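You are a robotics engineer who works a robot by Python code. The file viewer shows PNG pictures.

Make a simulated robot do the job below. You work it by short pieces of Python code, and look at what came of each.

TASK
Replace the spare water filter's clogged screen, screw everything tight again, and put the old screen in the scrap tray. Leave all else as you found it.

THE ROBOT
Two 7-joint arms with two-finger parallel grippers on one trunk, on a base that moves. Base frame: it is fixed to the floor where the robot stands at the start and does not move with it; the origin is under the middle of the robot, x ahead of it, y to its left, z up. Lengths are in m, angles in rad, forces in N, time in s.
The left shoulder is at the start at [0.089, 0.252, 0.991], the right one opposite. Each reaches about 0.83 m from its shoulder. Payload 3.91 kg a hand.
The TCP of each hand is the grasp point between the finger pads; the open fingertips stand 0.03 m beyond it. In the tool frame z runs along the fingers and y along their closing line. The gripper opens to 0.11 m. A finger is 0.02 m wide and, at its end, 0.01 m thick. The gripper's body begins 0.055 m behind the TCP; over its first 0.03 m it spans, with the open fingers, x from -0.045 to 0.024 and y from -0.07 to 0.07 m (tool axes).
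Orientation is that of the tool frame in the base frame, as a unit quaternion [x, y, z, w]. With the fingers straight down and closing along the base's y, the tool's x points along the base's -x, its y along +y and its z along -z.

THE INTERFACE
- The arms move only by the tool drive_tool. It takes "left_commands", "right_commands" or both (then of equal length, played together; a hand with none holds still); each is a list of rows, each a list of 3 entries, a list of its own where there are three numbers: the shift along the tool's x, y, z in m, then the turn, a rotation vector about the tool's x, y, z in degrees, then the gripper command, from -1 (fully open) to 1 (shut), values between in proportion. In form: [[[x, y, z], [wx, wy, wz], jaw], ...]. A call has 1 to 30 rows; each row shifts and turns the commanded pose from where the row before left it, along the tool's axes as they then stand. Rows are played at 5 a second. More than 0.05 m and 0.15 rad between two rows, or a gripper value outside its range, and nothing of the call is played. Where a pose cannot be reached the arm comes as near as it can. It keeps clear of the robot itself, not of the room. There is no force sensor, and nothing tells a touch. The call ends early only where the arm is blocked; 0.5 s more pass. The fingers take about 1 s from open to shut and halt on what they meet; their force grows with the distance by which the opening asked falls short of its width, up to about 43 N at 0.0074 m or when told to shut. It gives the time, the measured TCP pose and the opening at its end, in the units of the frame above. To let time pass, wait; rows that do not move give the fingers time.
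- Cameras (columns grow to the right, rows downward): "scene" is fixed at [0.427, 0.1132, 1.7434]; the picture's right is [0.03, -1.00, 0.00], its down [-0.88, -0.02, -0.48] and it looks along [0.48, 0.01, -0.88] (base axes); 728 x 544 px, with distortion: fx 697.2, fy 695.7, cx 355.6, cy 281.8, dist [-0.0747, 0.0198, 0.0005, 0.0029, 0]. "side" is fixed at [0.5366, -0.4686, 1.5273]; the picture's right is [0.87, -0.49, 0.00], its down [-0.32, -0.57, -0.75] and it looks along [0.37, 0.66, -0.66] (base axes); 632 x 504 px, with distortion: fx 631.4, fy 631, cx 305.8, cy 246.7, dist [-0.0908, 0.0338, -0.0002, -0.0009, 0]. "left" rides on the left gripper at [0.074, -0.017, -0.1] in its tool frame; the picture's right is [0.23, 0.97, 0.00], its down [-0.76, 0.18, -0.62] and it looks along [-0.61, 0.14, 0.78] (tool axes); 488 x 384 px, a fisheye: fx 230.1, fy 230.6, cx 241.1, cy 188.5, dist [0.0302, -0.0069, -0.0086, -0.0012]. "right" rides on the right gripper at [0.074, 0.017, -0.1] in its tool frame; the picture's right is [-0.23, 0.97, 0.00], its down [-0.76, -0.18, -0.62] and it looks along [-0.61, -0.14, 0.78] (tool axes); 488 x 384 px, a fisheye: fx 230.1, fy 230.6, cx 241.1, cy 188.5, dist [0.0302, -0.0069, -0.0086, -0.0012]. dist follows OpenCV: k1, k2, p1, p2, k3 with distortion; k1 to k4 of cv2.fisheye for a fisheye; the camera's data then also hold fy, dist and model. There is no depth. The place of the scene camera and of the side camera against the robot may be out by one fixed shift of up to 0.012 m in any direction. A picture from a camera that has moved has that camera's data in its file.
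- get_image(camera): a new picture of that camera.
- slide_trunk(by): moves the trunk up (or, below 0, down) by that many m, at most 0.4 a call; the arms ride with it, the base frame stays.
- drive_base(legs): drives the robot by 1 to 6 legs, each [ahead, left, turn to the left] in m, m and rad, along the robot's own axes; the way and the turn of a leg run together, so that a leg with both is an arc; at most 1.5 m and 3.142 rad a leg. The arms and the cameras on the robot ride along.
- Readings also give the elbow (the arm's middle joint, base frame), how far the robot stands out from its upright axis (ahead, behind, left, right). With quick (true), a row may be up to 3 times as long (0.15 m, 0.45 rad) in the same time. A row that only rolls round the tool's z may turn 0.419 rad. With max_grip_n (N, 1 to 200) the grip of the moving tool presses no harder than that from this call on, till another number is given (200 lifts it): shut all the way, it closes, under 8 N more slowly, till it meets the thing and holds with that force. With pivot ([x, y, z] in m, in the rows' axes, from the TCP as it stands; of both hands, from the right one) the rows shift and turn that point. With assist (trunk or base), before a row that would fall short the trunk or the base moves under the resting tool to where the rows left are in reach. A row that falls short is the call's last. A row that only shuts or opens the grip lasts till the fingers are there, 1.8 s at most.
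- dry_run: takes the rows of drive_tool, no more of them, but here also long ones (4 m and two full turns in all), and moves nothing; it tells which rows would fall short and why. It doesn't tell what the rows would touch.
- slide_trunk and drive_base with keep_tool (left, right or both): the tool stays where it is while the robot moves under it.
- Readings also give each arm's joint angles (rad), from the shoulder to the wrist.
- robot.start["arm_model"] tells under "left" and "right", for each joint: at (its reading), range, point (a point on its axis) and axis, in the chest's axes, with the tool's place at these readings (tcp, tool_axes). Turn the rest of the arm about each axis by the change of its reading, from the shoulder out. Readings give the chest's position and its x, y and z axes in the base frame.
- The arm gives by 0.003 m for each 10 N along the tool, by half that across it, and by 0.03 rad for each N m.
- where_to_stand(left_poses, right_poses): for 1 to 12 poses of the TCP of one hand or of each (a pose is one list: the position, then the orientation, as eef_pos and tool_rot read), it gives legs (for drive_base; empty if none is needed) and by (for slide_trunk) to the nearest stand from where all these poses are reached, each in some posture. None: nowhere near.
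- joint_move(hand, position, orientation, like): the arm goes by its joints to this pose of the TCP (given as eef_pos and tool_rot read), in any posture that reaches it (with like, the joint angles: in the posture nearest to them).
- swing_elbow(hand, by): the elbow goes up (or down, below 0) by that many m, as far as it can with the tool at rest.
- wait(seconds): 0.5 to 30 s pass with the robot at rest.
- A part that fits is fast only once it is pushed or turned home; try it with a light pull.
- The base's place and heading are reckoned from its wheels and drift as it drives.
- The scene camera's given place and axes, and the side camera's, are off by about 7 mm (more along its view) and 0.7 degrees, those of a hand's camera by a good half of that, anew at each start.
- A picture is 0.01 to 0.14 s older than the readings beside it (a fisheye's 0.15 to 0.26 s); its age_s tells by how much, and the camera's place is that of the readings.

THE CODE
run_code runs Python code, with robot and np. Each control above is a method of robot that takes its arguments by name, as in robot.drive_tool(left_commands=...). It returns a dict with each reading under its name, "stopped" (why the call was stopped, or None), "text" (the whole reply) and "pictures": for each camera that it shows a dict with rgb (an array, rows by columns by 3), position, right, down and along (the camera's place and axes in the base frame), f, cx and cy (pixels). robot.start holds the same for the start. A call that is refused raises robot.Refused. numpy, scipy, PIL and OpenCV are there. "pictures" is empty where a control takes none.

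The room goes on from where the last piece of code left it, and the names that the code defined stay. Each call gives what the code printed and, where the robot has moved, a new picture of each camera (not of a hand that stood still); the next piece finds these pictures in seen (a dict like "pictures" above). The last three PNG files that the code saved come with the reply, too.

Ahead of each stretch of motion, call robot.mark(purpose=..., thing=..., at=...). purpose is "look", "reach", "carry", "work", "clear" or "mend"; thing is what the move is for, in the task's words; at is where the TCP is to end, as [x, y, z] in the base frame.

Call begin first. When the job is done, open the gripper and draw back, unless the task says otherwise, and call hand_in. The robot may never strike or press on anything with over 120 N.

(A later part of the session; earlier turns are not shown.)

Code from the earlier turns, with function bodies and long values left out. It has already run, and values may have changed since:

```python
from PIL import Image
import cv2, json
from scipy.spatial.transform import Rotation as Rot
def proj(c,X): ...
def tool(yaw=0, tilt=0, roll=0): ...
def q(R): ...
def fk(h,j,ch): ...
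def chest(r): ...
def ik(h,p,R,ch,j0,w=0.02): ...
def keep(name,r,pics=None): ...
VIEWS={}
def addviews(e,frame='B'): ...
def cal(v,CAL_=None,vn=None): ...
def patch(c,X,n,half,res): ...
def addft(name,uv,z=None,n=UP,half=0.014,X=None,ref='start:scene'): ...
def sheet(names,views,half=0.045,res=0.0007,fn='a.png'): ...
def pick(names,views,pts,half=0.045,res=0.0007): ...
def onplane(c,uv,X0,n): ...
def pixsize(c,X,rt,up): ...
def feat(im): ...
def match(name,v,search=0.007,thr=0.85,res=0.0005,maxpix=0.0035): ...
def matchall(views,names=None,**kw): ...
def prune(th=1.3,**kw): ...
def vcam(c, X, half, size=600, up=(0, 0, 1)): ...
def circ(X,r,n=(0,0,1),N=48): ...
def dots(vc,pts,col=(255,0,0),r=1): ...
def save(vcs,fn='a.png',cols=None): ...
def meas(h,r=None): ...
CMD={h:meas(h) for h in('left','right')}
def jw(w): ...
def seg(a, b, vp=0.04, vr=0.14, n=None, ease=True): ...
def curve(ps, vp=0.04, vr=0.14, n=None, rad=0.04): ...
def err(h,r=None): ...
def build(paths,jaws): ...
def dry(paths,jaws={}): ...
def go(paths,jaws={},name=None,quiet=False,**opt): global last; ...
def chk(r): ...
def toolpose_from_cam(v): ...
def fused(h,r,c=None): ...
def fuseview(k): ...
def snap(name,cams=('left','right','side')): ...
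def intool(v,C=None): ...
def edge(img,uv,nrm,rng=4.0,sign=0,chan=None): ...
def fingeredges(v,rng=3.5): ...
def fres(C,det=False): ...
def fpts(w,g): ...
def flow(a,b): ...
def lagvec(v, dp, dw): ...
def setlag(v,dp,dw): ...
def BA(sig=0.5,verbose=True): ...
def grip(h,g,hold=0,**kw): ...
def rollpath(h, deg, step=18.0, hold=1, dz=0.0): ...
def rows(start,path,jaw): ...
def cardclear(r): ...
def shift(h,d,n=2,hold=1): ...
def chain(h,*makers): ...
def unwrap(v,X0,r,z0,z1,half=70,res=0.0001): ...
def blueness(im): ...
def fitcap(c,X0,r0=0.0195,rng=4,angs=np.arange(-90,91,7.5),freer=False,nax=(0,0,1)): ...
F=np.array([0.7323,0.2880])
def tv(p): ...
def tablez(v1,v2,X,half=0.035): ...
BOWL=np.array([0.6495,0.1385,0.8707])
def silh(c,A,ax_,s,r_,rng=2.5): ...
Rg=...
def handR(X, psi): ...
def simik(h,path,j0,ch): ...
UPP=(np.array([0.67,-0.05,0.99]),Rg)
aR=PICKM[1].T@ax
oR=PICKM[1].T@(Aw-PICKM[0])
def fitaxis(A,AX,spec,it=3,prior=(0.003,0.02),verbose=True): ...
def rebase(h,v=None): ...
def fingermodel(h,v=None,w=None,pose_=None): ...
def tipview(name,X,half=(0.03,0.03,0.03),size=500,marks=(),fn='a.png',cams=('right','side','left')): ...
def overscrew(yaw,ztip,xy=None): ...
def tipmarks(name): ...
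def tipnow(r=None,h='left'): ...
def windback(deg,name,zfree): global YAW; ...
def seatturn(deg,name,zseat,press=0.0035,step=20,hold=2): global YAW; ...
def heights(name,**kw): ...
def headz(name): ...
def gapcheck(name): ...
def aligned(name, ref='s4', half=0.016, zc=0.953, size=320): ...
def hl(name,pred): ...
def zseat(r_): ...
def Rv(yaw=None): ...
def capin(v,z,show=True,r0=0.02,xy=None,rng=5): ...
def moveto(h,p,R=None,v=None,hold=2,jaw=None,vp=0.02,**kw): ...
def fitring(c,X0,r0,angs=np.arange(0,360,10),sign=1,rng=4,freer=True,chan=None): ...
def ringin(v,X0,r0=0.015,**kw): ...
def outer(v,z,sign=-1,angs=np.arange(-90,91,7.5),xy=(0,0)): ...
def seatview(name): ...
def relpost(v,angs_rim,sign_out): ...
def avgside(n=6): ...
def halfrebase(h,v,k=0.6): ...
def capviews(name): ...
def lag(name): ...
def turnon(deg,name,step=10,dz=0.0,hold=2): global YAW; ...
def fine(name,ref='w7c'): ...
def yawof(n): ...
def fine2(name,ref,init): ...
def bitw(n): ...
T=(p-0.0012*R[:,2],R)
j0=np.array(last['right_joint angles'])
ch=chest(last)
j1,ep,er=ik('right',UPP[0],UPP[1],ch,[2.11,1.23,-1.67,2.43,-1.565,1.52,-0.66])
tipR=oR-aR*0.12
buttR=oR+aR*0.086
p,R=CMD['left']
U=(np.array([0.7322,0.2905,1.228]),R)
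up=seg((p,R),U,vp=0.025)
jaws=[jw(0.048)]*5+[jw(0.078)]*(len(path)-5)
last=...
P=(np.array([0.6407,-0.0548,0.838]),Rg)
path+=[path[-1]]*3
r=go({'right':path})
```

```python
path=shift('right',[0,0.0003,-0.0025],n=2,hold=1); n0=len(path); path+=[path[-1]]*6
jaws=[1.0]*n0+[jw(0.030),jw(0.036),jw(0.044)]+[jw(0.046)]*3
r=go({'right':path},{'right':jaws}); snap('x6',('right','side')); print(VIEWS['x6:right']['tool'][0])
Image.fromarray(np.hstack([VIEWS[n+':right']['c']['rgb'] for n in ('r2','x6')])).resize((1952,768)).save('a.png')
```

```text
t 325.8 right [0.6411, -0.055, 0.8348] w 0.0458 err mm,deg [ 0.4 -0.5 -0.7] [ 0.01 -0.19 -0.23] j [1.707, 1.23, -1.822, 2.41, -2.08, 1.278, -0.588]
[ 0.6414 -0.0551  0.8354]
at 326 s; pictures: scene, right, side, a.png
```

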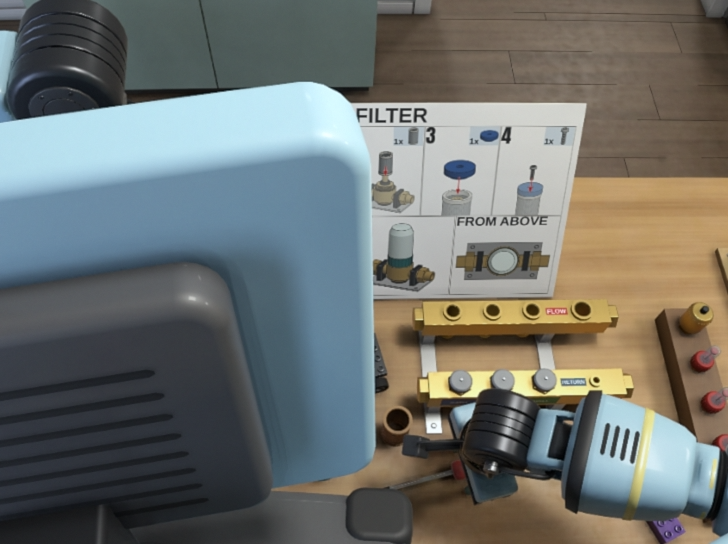

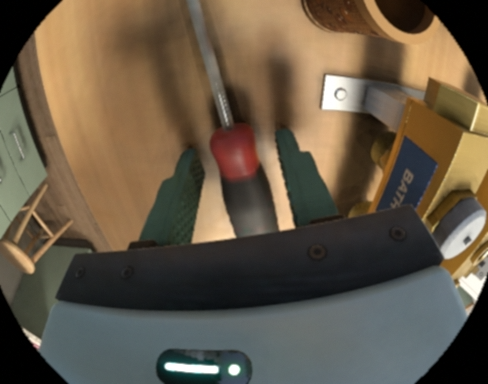

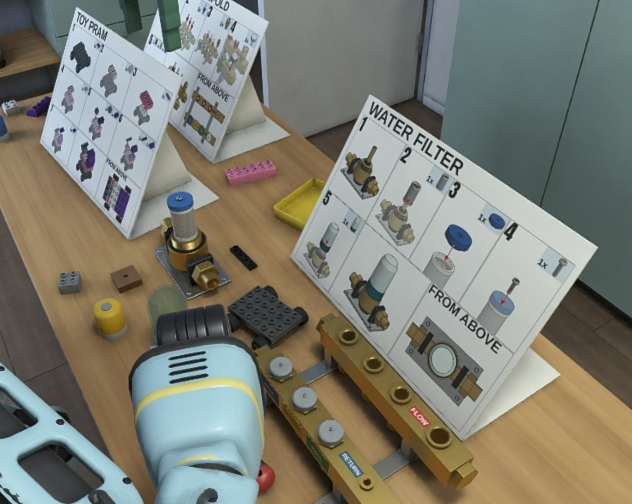

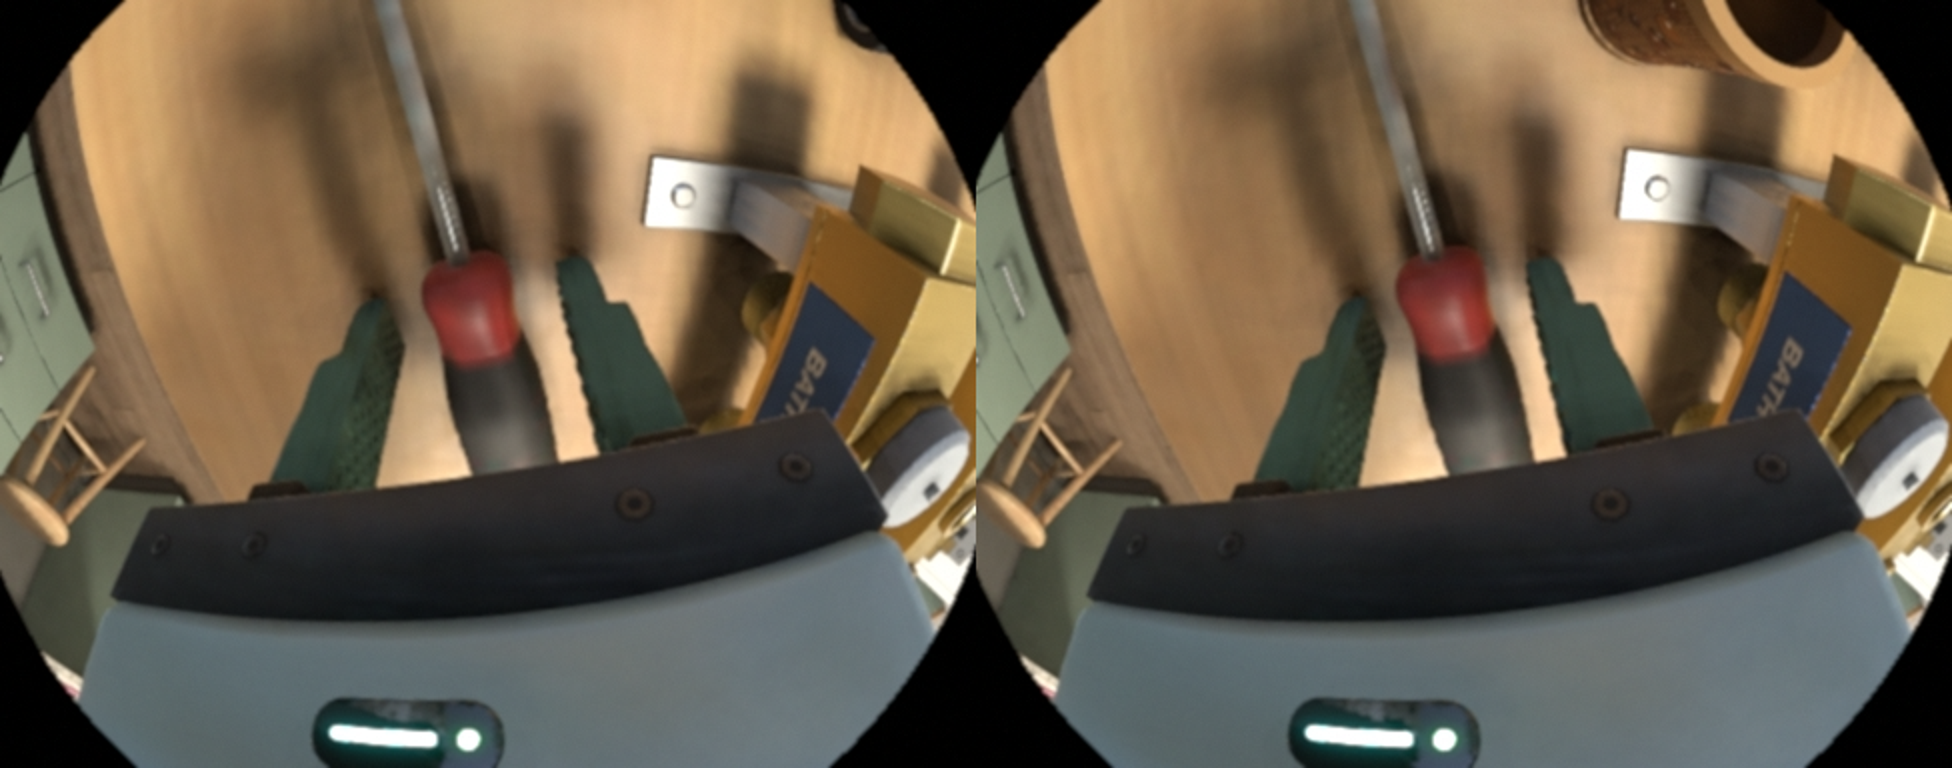

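```python
def ortho(c,z,x0,x1,y0,y1,s=0.0005):
    xs=np.arange(x1,x0,-s); ys=np.arange(y1,y0,-s); Xg,Yg=np.meshgrid(xs,ys,indexing='ij')
    uv=proj(c,np.stack([Xg.ravel(),Yg.ravel(),np.full(Xg.size,z)],1)).astype(np.float32)
    im=cv2.remap(c['rgb'],uv[:,0].reshape(Xg.shape),uv[:,1].reshape(Xg.shape),cv2.INTER_CUBIC)
    for x in np.arange(np.ceil(x0*20)/20,x1,0.05):
        i=int((x1-x)/s); cv2.line(im,(0,i),(im.shape[1],i),(0,255,255),1); cv2.putText(im,f'{x:.2f}',(2,i-2),0,0.4,(255,0,0),1)
    for y in np.arange(np.ceil(y0*20)/20,y1,0.05):
        j=int((y1-y)/s); cv2.line(im,(j,0),(j,im.shape[0]),(0,255,255),1); cv2.putText(im,f'{y:.2f}',(j+2,12),0,0.4,(255,0,0),1)
    return dict(rgb=im)
save([ortho(cal(n),0.83,0.84,1.12,0.18,0.46) for n in ('w7c:left','w0:left','x6:side')]+[ortho(cal(n),0.805,0.84,1.12,0.18,0.46) for n in ('w7c:left','w0:left','x6:side')],'a.png',cols=3)
print(VIEWS['r1:right']['tool'],VIEWS['r1:right']['r']['right_joint angles'])
for n in ('l1','l2','l3','l4','l5','l13','l14_0','l14_1','l14_2','l15','l16_0','l16_1','l17'):
    v=VIEWS[n+':left']; print(n,v['tool'][0].round(4),yawof(n),v['r']['left_width'],v['r']['left_joint angles'])
print(BOWL)
```

```text
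(array([ 0.6397, -0.0632,  0.9497]), array([[-0.2852,  0.9585, -0.0003],
       [ 0.9585,  0.2852,  0.0002],
       [ 0.0003, -0.0002, -1.    ]])) [2.042, 1.297, -1.763, 2.492, -1.665, 1.478, -0.667]
l1 [0.7088 0.2994 1.1895] -109.75 0.11 [2.337, 0.428, -1.304, 1.873, 2.014, -1.85, -0.36]
l2 [0.7297 0.2893 1.0703] 169.91 0.09 [2.079, 0.436, -1.419, 1.972, 1.733, -1.71, -1.759]
l3 [0.7331 0.289  0.9297] 107.92 0.0781 [1.883, 0.443, -1.611, 1.986, 1.452, -1.532, -2.848]
l4 [0.7318 0.2886 0.9291] 107.75 0.0557 [1.883, 0.443, -1.611, 1.99, 1.452, -1.532, -2.847]
l5 [0.732  0.2884 0.9295] 127.73 0.0557 [1.866, 0.443, -1.59, 1.991, 1.442, -1.55, -2.499]
l13 [0.732  0.2894 0.9348] 107.97 0.0574 [2.103, 0.414, -1.843, 1.986, 1.588, -1.321, -2.84]
l14_0 [0.7316 0.2875 0.9352] -141.86 0.0574 [2.136, 0.405, -1.873, 1.993, 1.602, -1.29, -0.909]
l14_1 [0.7332 0.2875 0.9356] -31.93 0.0574 [2.154, 0.391, -1.911, 1.983, 1.616, -1.258, 1.004]
l14_2 [0.7326 0.289  0.936 ] 78.15 0.0568 [2.196, 0.379, -1.957, 1.983, 1.648, -1.216, 2.918]
l15 [0.7319 0.2886 0.9365] 107.94 0.0571 [2.124, 0.41, -1.852, 1.991, 1.599, -1.314, -2.836]
l16_0 [0.7316 0.2874 0.9374] -141.8 0.0571 [2.154, 0.4, -1.885, 1.991, 1.62, -1.281, -0.911]
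l16_1 [0.7321 0.2889 0.9423] -31.7 0.0571 [2.183, 0.389, -1.923, 1.986, 1.644, -1.246, 1.0]
l17 [0.6493 0.1385 0.8708] -89.77 0.0571 [2.037, -0.098, -1.939, 1.799, 1.538, -1.194, 0.332]
[0.6495 0.1385 0.8707]
at 326 s; pictures: a.png
```

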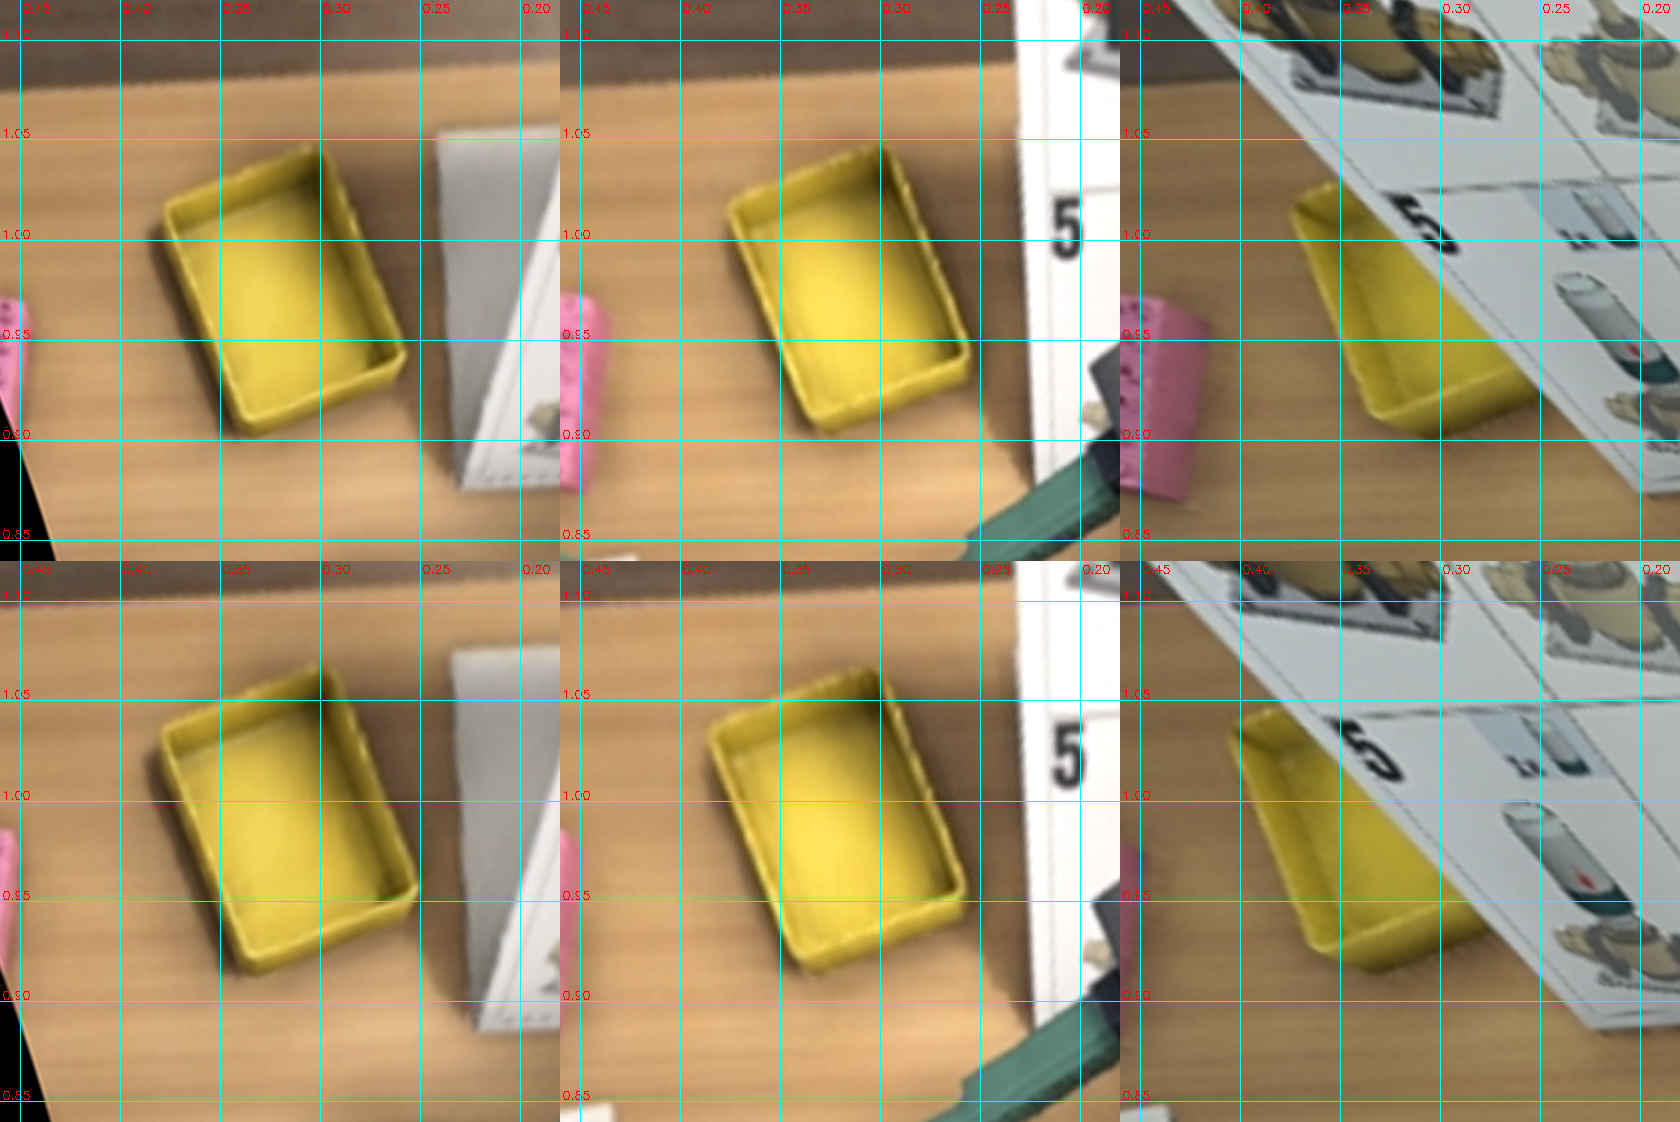

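```python
RW=(np.array([0.66,-0.14,0.96]),tool(-70))
pr=curve([CMD['right'],(CMD['right'][0]+[-0.002,0,0.10],Rg),RW],vp=0.025,rad=0.03)
LB=(np.array([BOWL[0],BOWL[1],0.95]),tool(-89.5))
pl=curve([CMD['left'],(np.array([0.70,0.23,1.10]),tool(-125)),(np.array([BOWL[0],BOWL[1],1.0]),tool(-89.5)),LB],vp=0.035,vr=0.14,rad=0.04); pl+=[pl[-1]]*3
print(len(pr),len(pl)); d=dry({'left':pl,'right':pr})
if 'every row' in d['text']:
    robot.mark(purpose='reach',thing='filter bowl',at=[0.6495,0.1385,0.8707])
    r=go({'left':pl,'right':pr},{'left':jw(0.078),'right':jw(0.046)}); print(cardclear(r)); snap('y0')
    print(VIEWS['y0:left']['tool'][0])
    vs=[vcam(cal('y0:left'),[BOWL[0],BOWL[1],0.87],0.07,700),vcam(cal('y0:side'),[BOWL[0],BOWL[1],0.87],0.08,700)]
    for v in vs:
        for z,r_ in ((0.803,0.031),(0.825,0.031),(0.89,0.028)): dots(v,circ([BOWL[0],BOWL[1],z],r_),(255,0,0))
    save(vs)
```

```text
9 16
16 rows: every row is in reach
t 329.1 left [0.652, 0.1418, 0.9505] w 0.0776 err mm,deg [2.5 3.3 0.5] [-0.16  0.16 -0.5 ] j [2.323, -0.087, -1.894, 1.862, 1.808, -1.148, 0.278]
t 329.1 right [0.66, -0.1396, 0.9595] w 0.0458 err mm,deg [ 0.   0.4 -0.5] [ 0.19 -0.13 -0.21] j [1.972, 1.497, -1.592, 2.361, -1.606, 1.539, -1.056]
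([0.22, 0.214, 0.22, 0.237, 0.264, 0.296, 0.332], array([0.7016, 0.4233, 1.2581]))
[0.6513 0.1415 0.9503]
at 329 s; pictures: scene, right, left, side, a.png
```

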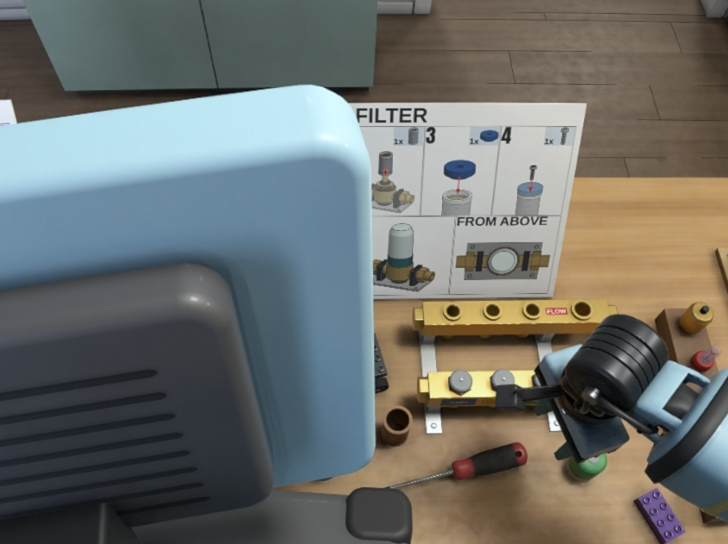

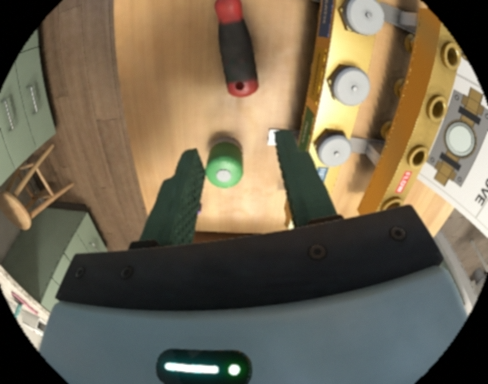

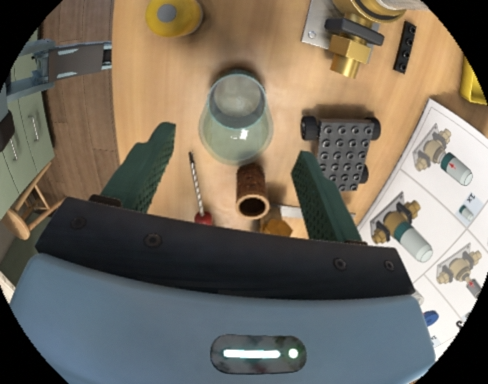

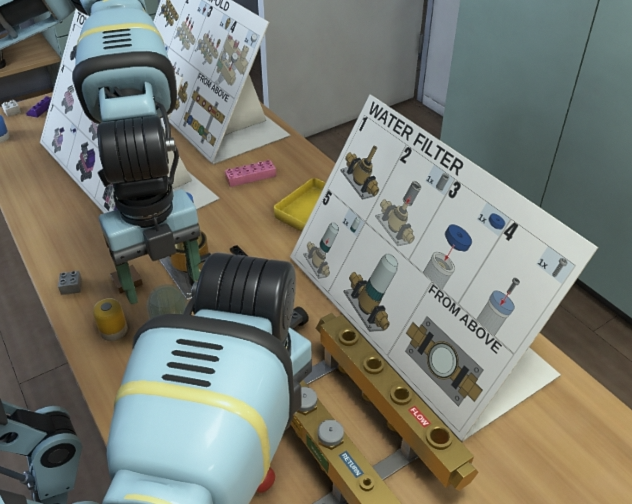

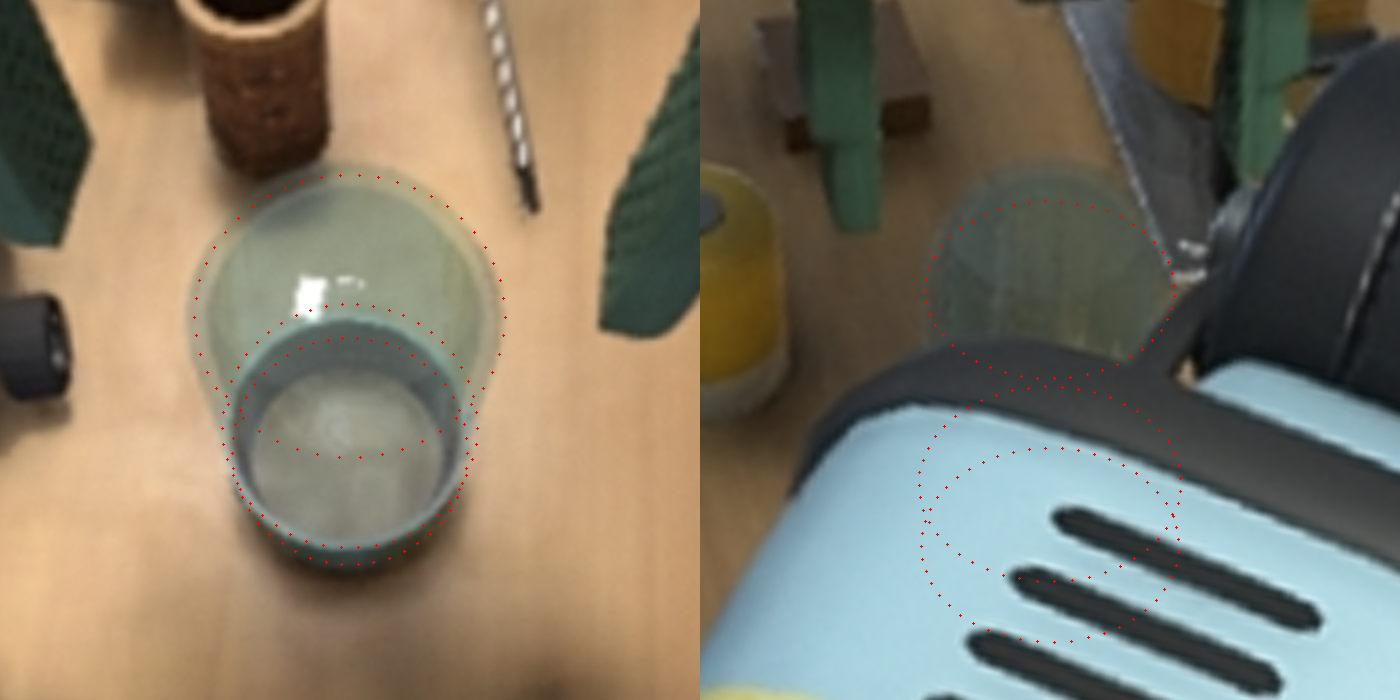

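```python
halfrebase('left','y0',0.4)
T=(np.array([0.6493,0.1385,0.8708]),tool(-89.5)); path=seg(CMD['left'],T,vp=0.022); path+=[path[-1]]*3
r=go({'left':path}); snap('y1',('left',)); print(VIEWS['y1:left']['tool'][0])
def incam(n,X,half=0.06,size=600):
    c=cal(n); p,R=VIEWS[n]['tool']; return vcam(c,p+R@np.array(X),half,size,up=-R[:,0])
save([incam(n+':left',[0,0,0.02]) for n in ('l17','y1')])
```

```text
Traceback (most recent call last):
  File "code132", line 1, in <module>
    halfrebase('left','y0',0.4)
    ~~~~~~~~~~^^^^^^^^^^^^^^^^^
  File "code97", line 2, in halfrebase
    def halfrebase(h,v,k=0.6): CMD[h]=(CMD[h][0]+k*(VIEWS[v]['tool'][0]-CMD[h][0]),CMD[h][1])
                                                    ~~~~~^^^
KeyError: 'y0'
at 329 s; pictures: none, as the robot has not moved
```

```python
halfrebase('left','y0:left',0.4)
T=(np.array([0.6493,0.1385,0.8708]),tool(-89.5)); path=seg(CMD['left'],T,vp=0.022); path+=[path[-1]]*3
r=go({'left':path}); snap('y1',('left',)); print(VIEWS['y1:left']['tool'][0])
def incam(n,X,half=0.06,size=600):
    c=cal(n); p,R=VIEWS[n]['tool']; return vcam(c,p+R@np.array(X),half,size,up=-R[:,0])
save([incam(n+':left',[0,0,0.02]) for n in ('l17','y1')])
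```

```text
t 330.8 left [0.649, 0.1391, 0.8702] w 0.0776 err mm,deg [-0.3  0.6 -0.6] [-0.16  0.16 -0.5 ] j [2.182, -0.162, -2.056, 1.799, 1.663, -1.023, 0.321]
[0.6494 0.1386 0.8703]
at 331 s; pictures: scene, left, side, a.png
```

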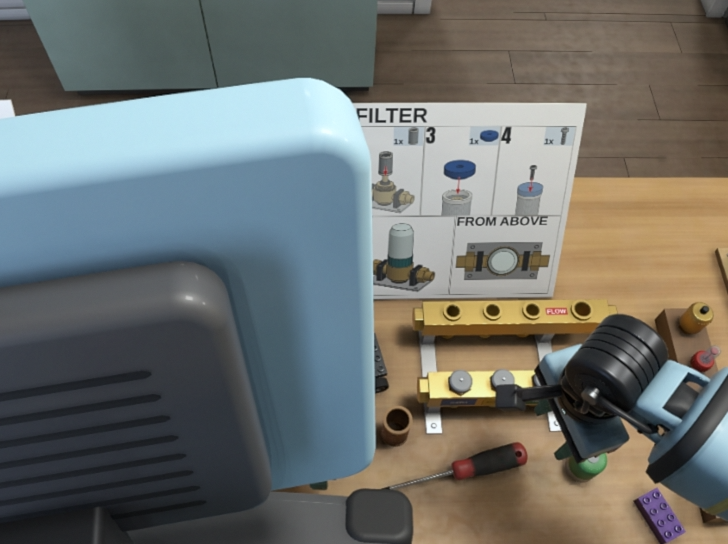

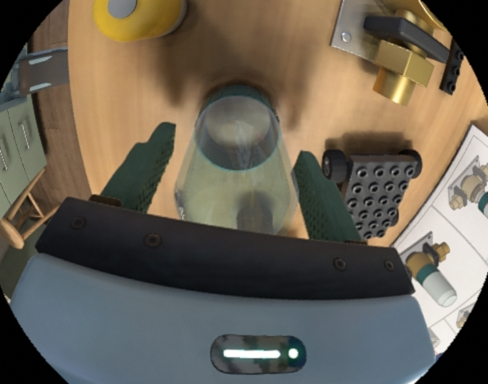

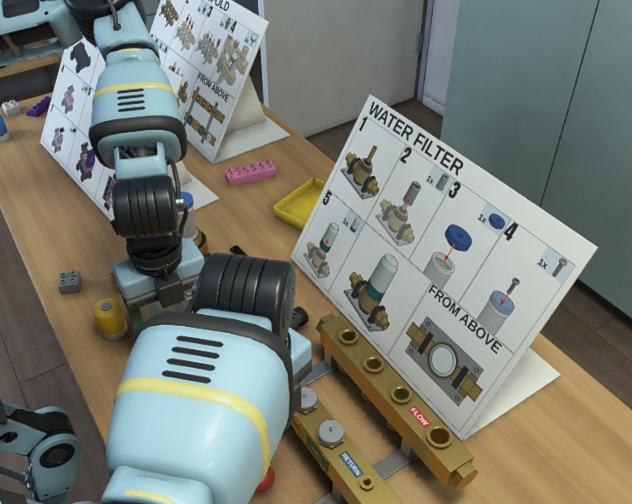

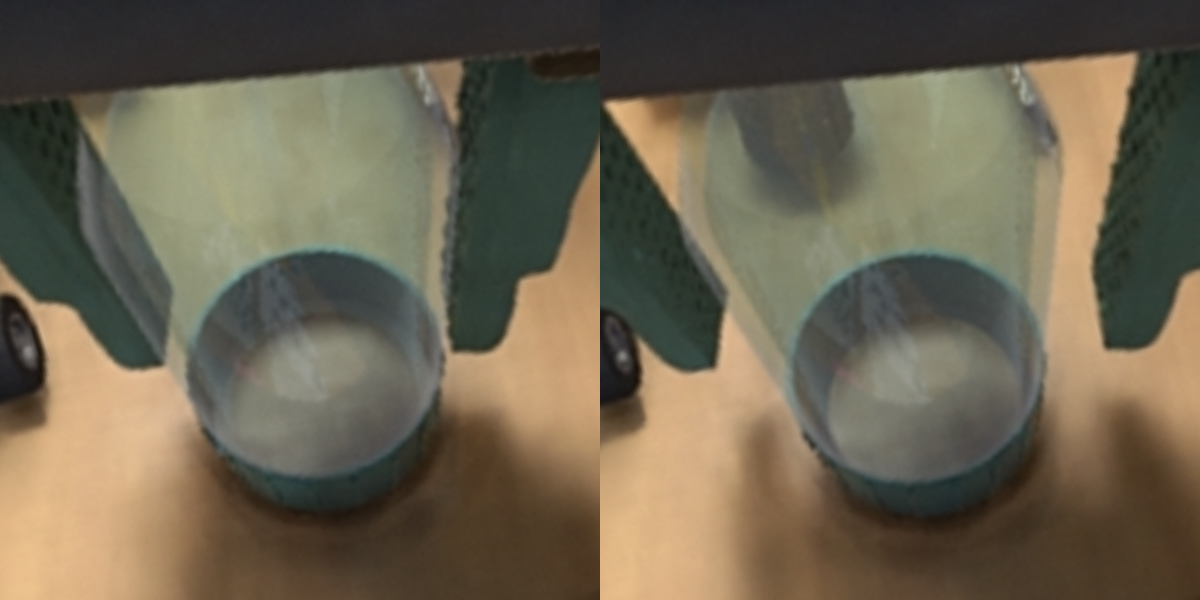

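```python
r=grip('left',1.0,hold=1,max_grip_n=200); snap('y2',('left',))
assert 0.053<r['left_width']<0.060
robot.mark(purpose='carry',thing='filter bowl',at=[0.7323,0.288,0.937])
p,R=CMD['left']; OV=(np.array([0.7320,0.2885,1.03]),tool(78))
path=curve([(p,R),(p+[0,0,0.07],tool(-80)),(np.array([0.675,0.185,1.055]),tool(-35)),(np.array([0.7320,0.2885,1.06]),tool(62)),OV],vp=0.03,vr=0.145,rad=0.025); 
def maxstep(h,path):
    ps=[CMD[h]]+path; return max(np.linalg.norm(a[0]-b[0]) for a,b in zip(ps,ps[1:])),max(Rot.from_matrix(a[1].T@b[1]).magnitude() for a,b in zip(ps,ps[1:]))
path+=[path[-1]]*3; print(len(path),maxstep('left',path))
for pp,_ in path: print(pp.round(3),end=' ')
d=dry({'left':path})
```

```text
t 332.0 left [0.651, 0.1391, 0.8706] w 0.0572 err mm,deg [ 1.7  0.6 -0.2] [-0.16 -0.   -0.5 ] j [2.18, -0.162, -2.056, 1.798, 1.663, -1.025, 0.319]
28 (np.float64(0.022146626255772576), 0.1416072013370726)
[0.649 0.139 0.89 ] [0.649 0.139 0.91 ] [0.65  0.139 0.932] [0.652 0.144 0.953] [0.656 0.151 0.971] [0.66  0.158 0.989] [0.664 0.166 1.008] [0.669 0.174 1.027] [0.673 0.182 1.046] [0.678 0.19  1.055] [0.682 0.198 1.056] [0.687 0.207 1.056] [0.692 0.216 1.056] [0.697 0.224 1.057] [0.701 0.233 1.057] [0.706 0.241 1.058] [0.711 0.25  1.058] [0.715 0.258 1.059] [0.719 0.266 1.059] [0.724 0.273 1.059] [0.728 0.281 1.06 ] [0.731 0.287 1.058] [0.732 0.288 1.05 ] [0.732 0.288 1.04 ] [0.732 0.288 1.03 ] [0.732 0.288 1.03 ] [0.732 0.288 1.03 ] [0.732 0.288 1.03 ] 28 rows: every row is in reach
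at 332 s; pictures: scene, left, side
```

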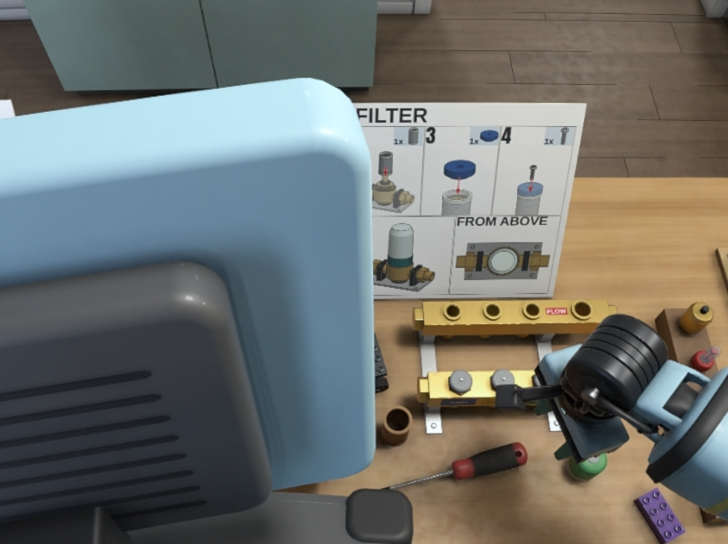

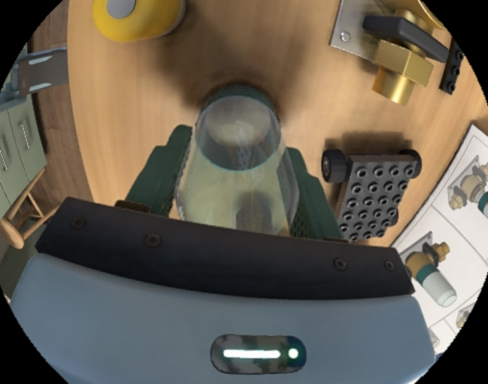

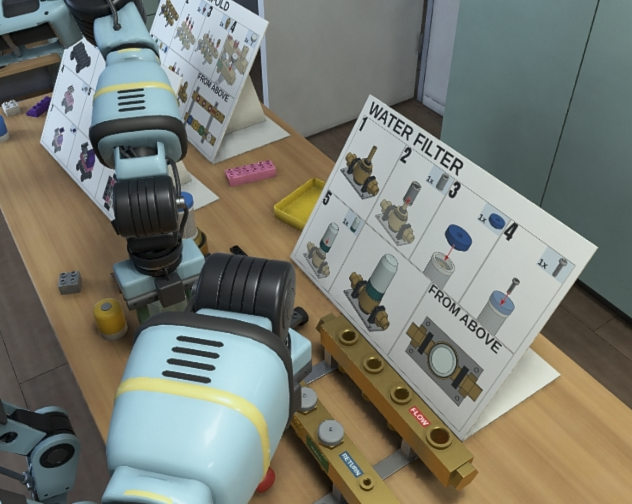

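```python
r=go({'left':path}); print(cardclear(r)); snap('y3'); p,R=VIEWS['y3:left']['tool']; print(p)
vs=[vcam(cal('y3:left'),[*F,0.94],0.06,700),vcam(cal('y3:side'),[*F,0.95],0.07,700)]
for v in vs:
    dots(v,circ([*F,0.9445],0.02),(255,255,0)); dots(v,circ(p+R@[0,0,0.068],0.031),(255,0,0)); dots(v,circ(p+R@[0,0,0.046],0.031),(255,0,0)); dots(v,circ([*F,0.8735],0.0187),(0,255,0))
save(vs)
vs=[incam(n+':left',[0,0,0.05],0.05) for n in ('l4','l16_0','y2','y3')]
for v,n in zip(vs,('l4','l16_0','y2','y3')):
    p,R=VIEWS[n+':left']['tool']; dots(v,circ(p+R@[0,0,0.068],0.031),(255,0,0)); dots(v,circ(p+R@[0,0,0.046],0.031),(255,0,0))
save(vs,'b.png',cols=2)
```

```text
t 337.7 left [0.7332, 0.2881, 1.0286] w 0.0572 err mm,deg [ 1.2 -0.4 -1.4] [-0.14  0.18 -0.5 ] j [2.604, 0.309, -2.112, 1.979, 2.053, -1.086, 2.738]
([0.311, 0.289, 0.268, 0.246, 0.227, 0.218, 0.221], array([0.6561, 0.558 , 1.35  ]))
[0.733  0.2882 1.0287]
at 338 s; pictures: scene, left, side, a.png, b.png
```

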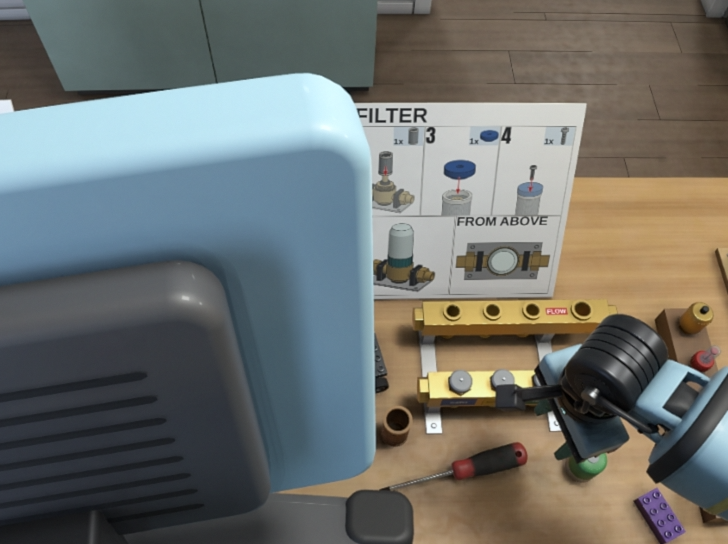

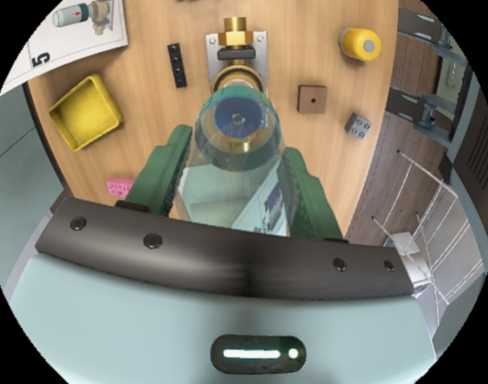

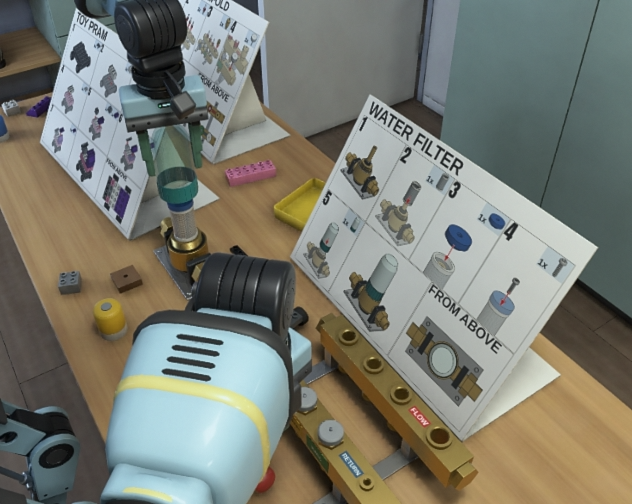

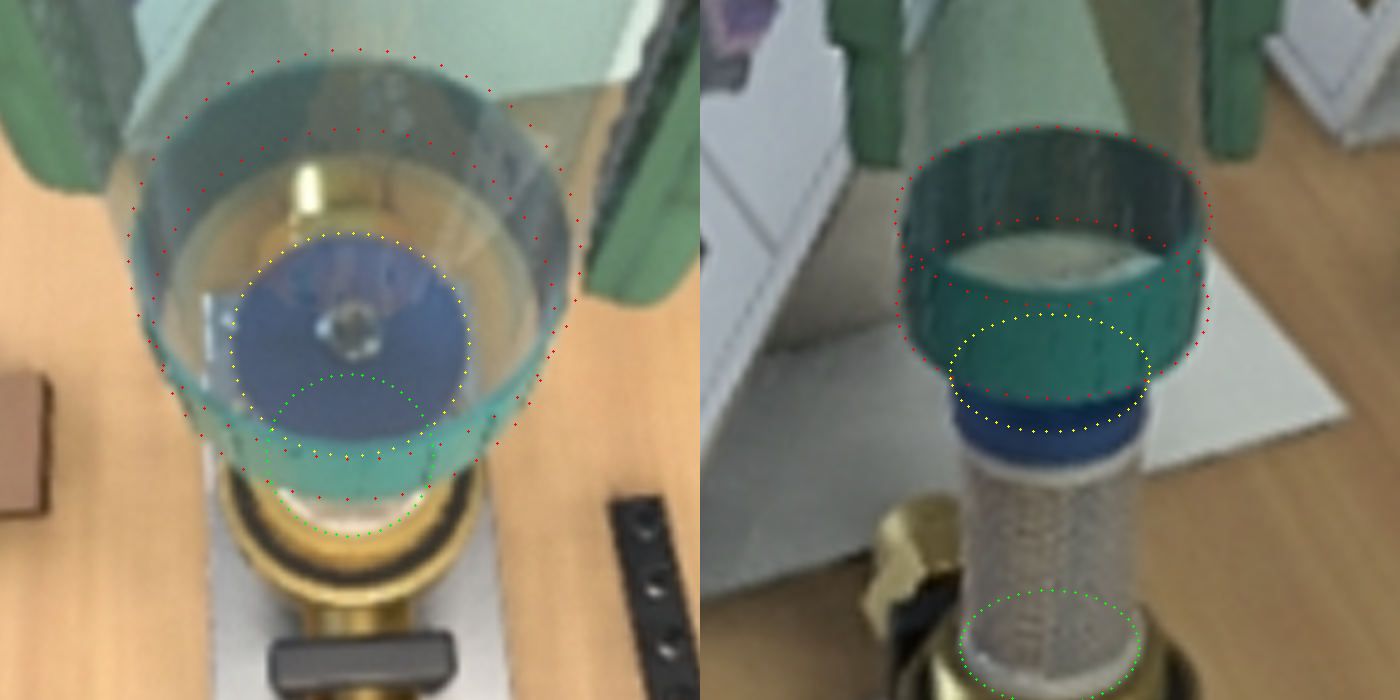

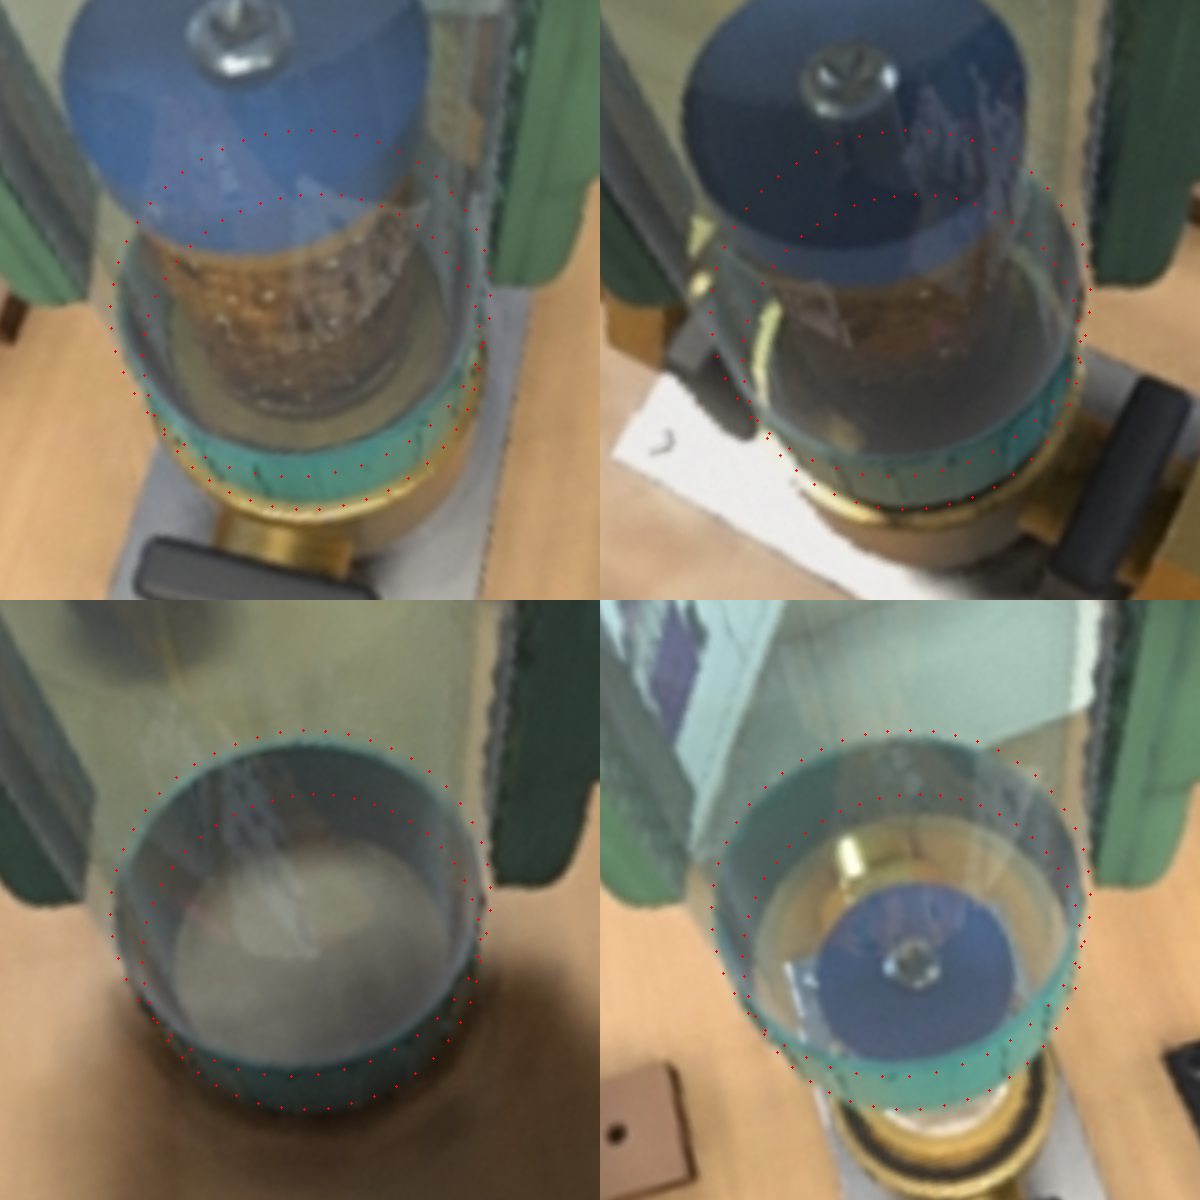

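```python
T=(np.array([0.7318,0.2887,0.9475]),tool(78)); path=seg(CMD['left'],T,vp=0.018); path+=[path[-1]]*3
r=go({'left':path}); print(cardclear(r)); snap('y4'); p,R=VIEWS['y4:left']['tool']; print(p)
vs=[vcam(cal('y4:left'),[*F,0.89],0.06,700),vcam(cal('y4:side'),[*F,0.89],0.07,700)]
for v in vs:
    dots(v,circ([*F,0.9445],0.02),(255,255,0)); dots(v,circ(p+R@[0,0,0.068],0.03),(255,0,0)); dots(v,circ([*F,0.861],0.032),(0,255,0))
save(vs)
```

```text
t 339.6 left [0.7324, 0.287, 0.9471] w 0.0572 err mm,deg [ 0.6 -1.7 -0.4] [-0.14  0.18 -0.5 ] j [2.485, 0.241, -2.231, 1.99, 1.888, -0.929, 2.829]
([0.27, 0.243, 0.216, 0.19, 0.171, 0.165, 0.175], array([0.681 , 0.536 , 1.3142]))
[0.7324 0.2871 0.9473]
at 340 s; pictures: scene, left, side, a.png
```

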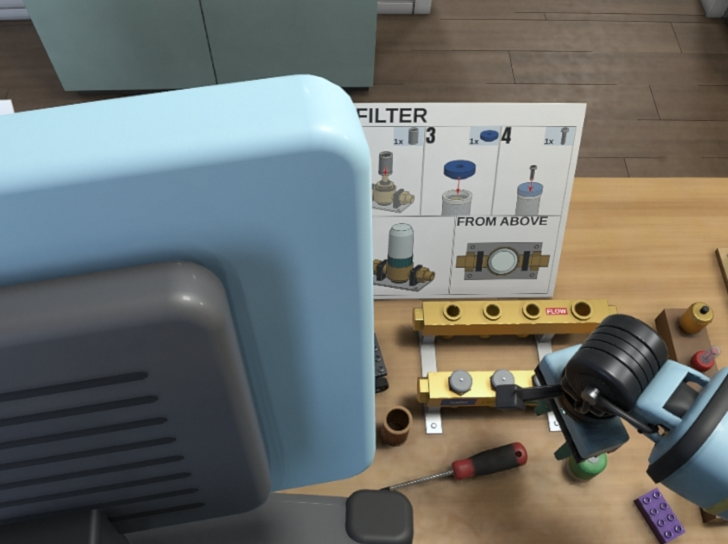

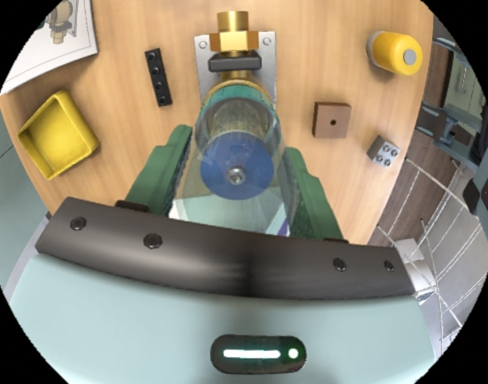

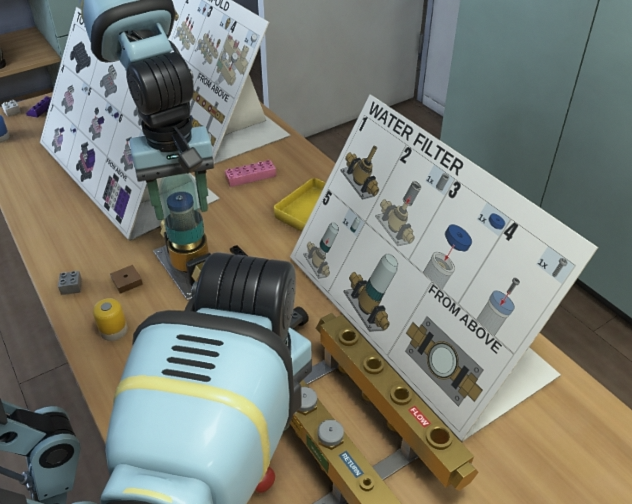

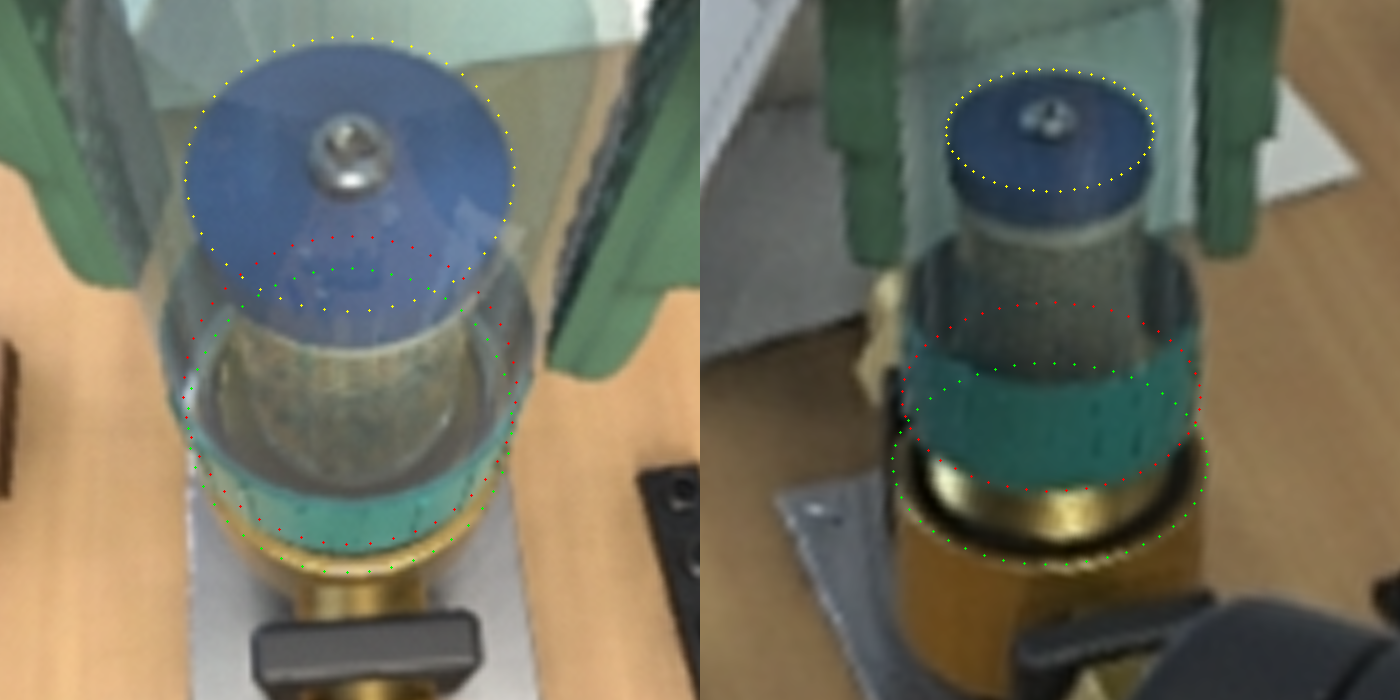

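```python
path=chain('left',lambda:shift('left',[0,0.0013,-0.003],n=2,hold=0),lambda:shift('left',[0,0,-0.010],n=3,hold=3))
r=go({'left':path}); snap('y5'); p,R=VIEWS['y5:left']['tool']; print(p,CMD['left'][0])
vs=[vcam(cal('y5:left'),[*F,0.89],0.06,700),vcam(cal('y5:side'),[*F,0.89],0.07,700)]
for v in vs:
    dots(v,circ([*F,0.9445],0.02),(255,255,0)); dots(v,circ(p+R@[0,0,0.068],0.03),(255,0,0)); dots(v,circ([*F,0.861],0.032),(0,255,0))
save(vs)
```

```text
t 341.3 left [0.7321, 0.2906, 0.9364] w 0.0572 err mm,deg [0.3 0.6 1.9] [ 0.16 -0.02 -0.5 ] j [2.464, 0.237, -2.244, 1.984, 1.864, -0.916, 2.838]
[0.7324 0.29   0.9368] [0.7318 0.29   0.9345]
at 341 s; pictures: scene, left, side, a.png
```

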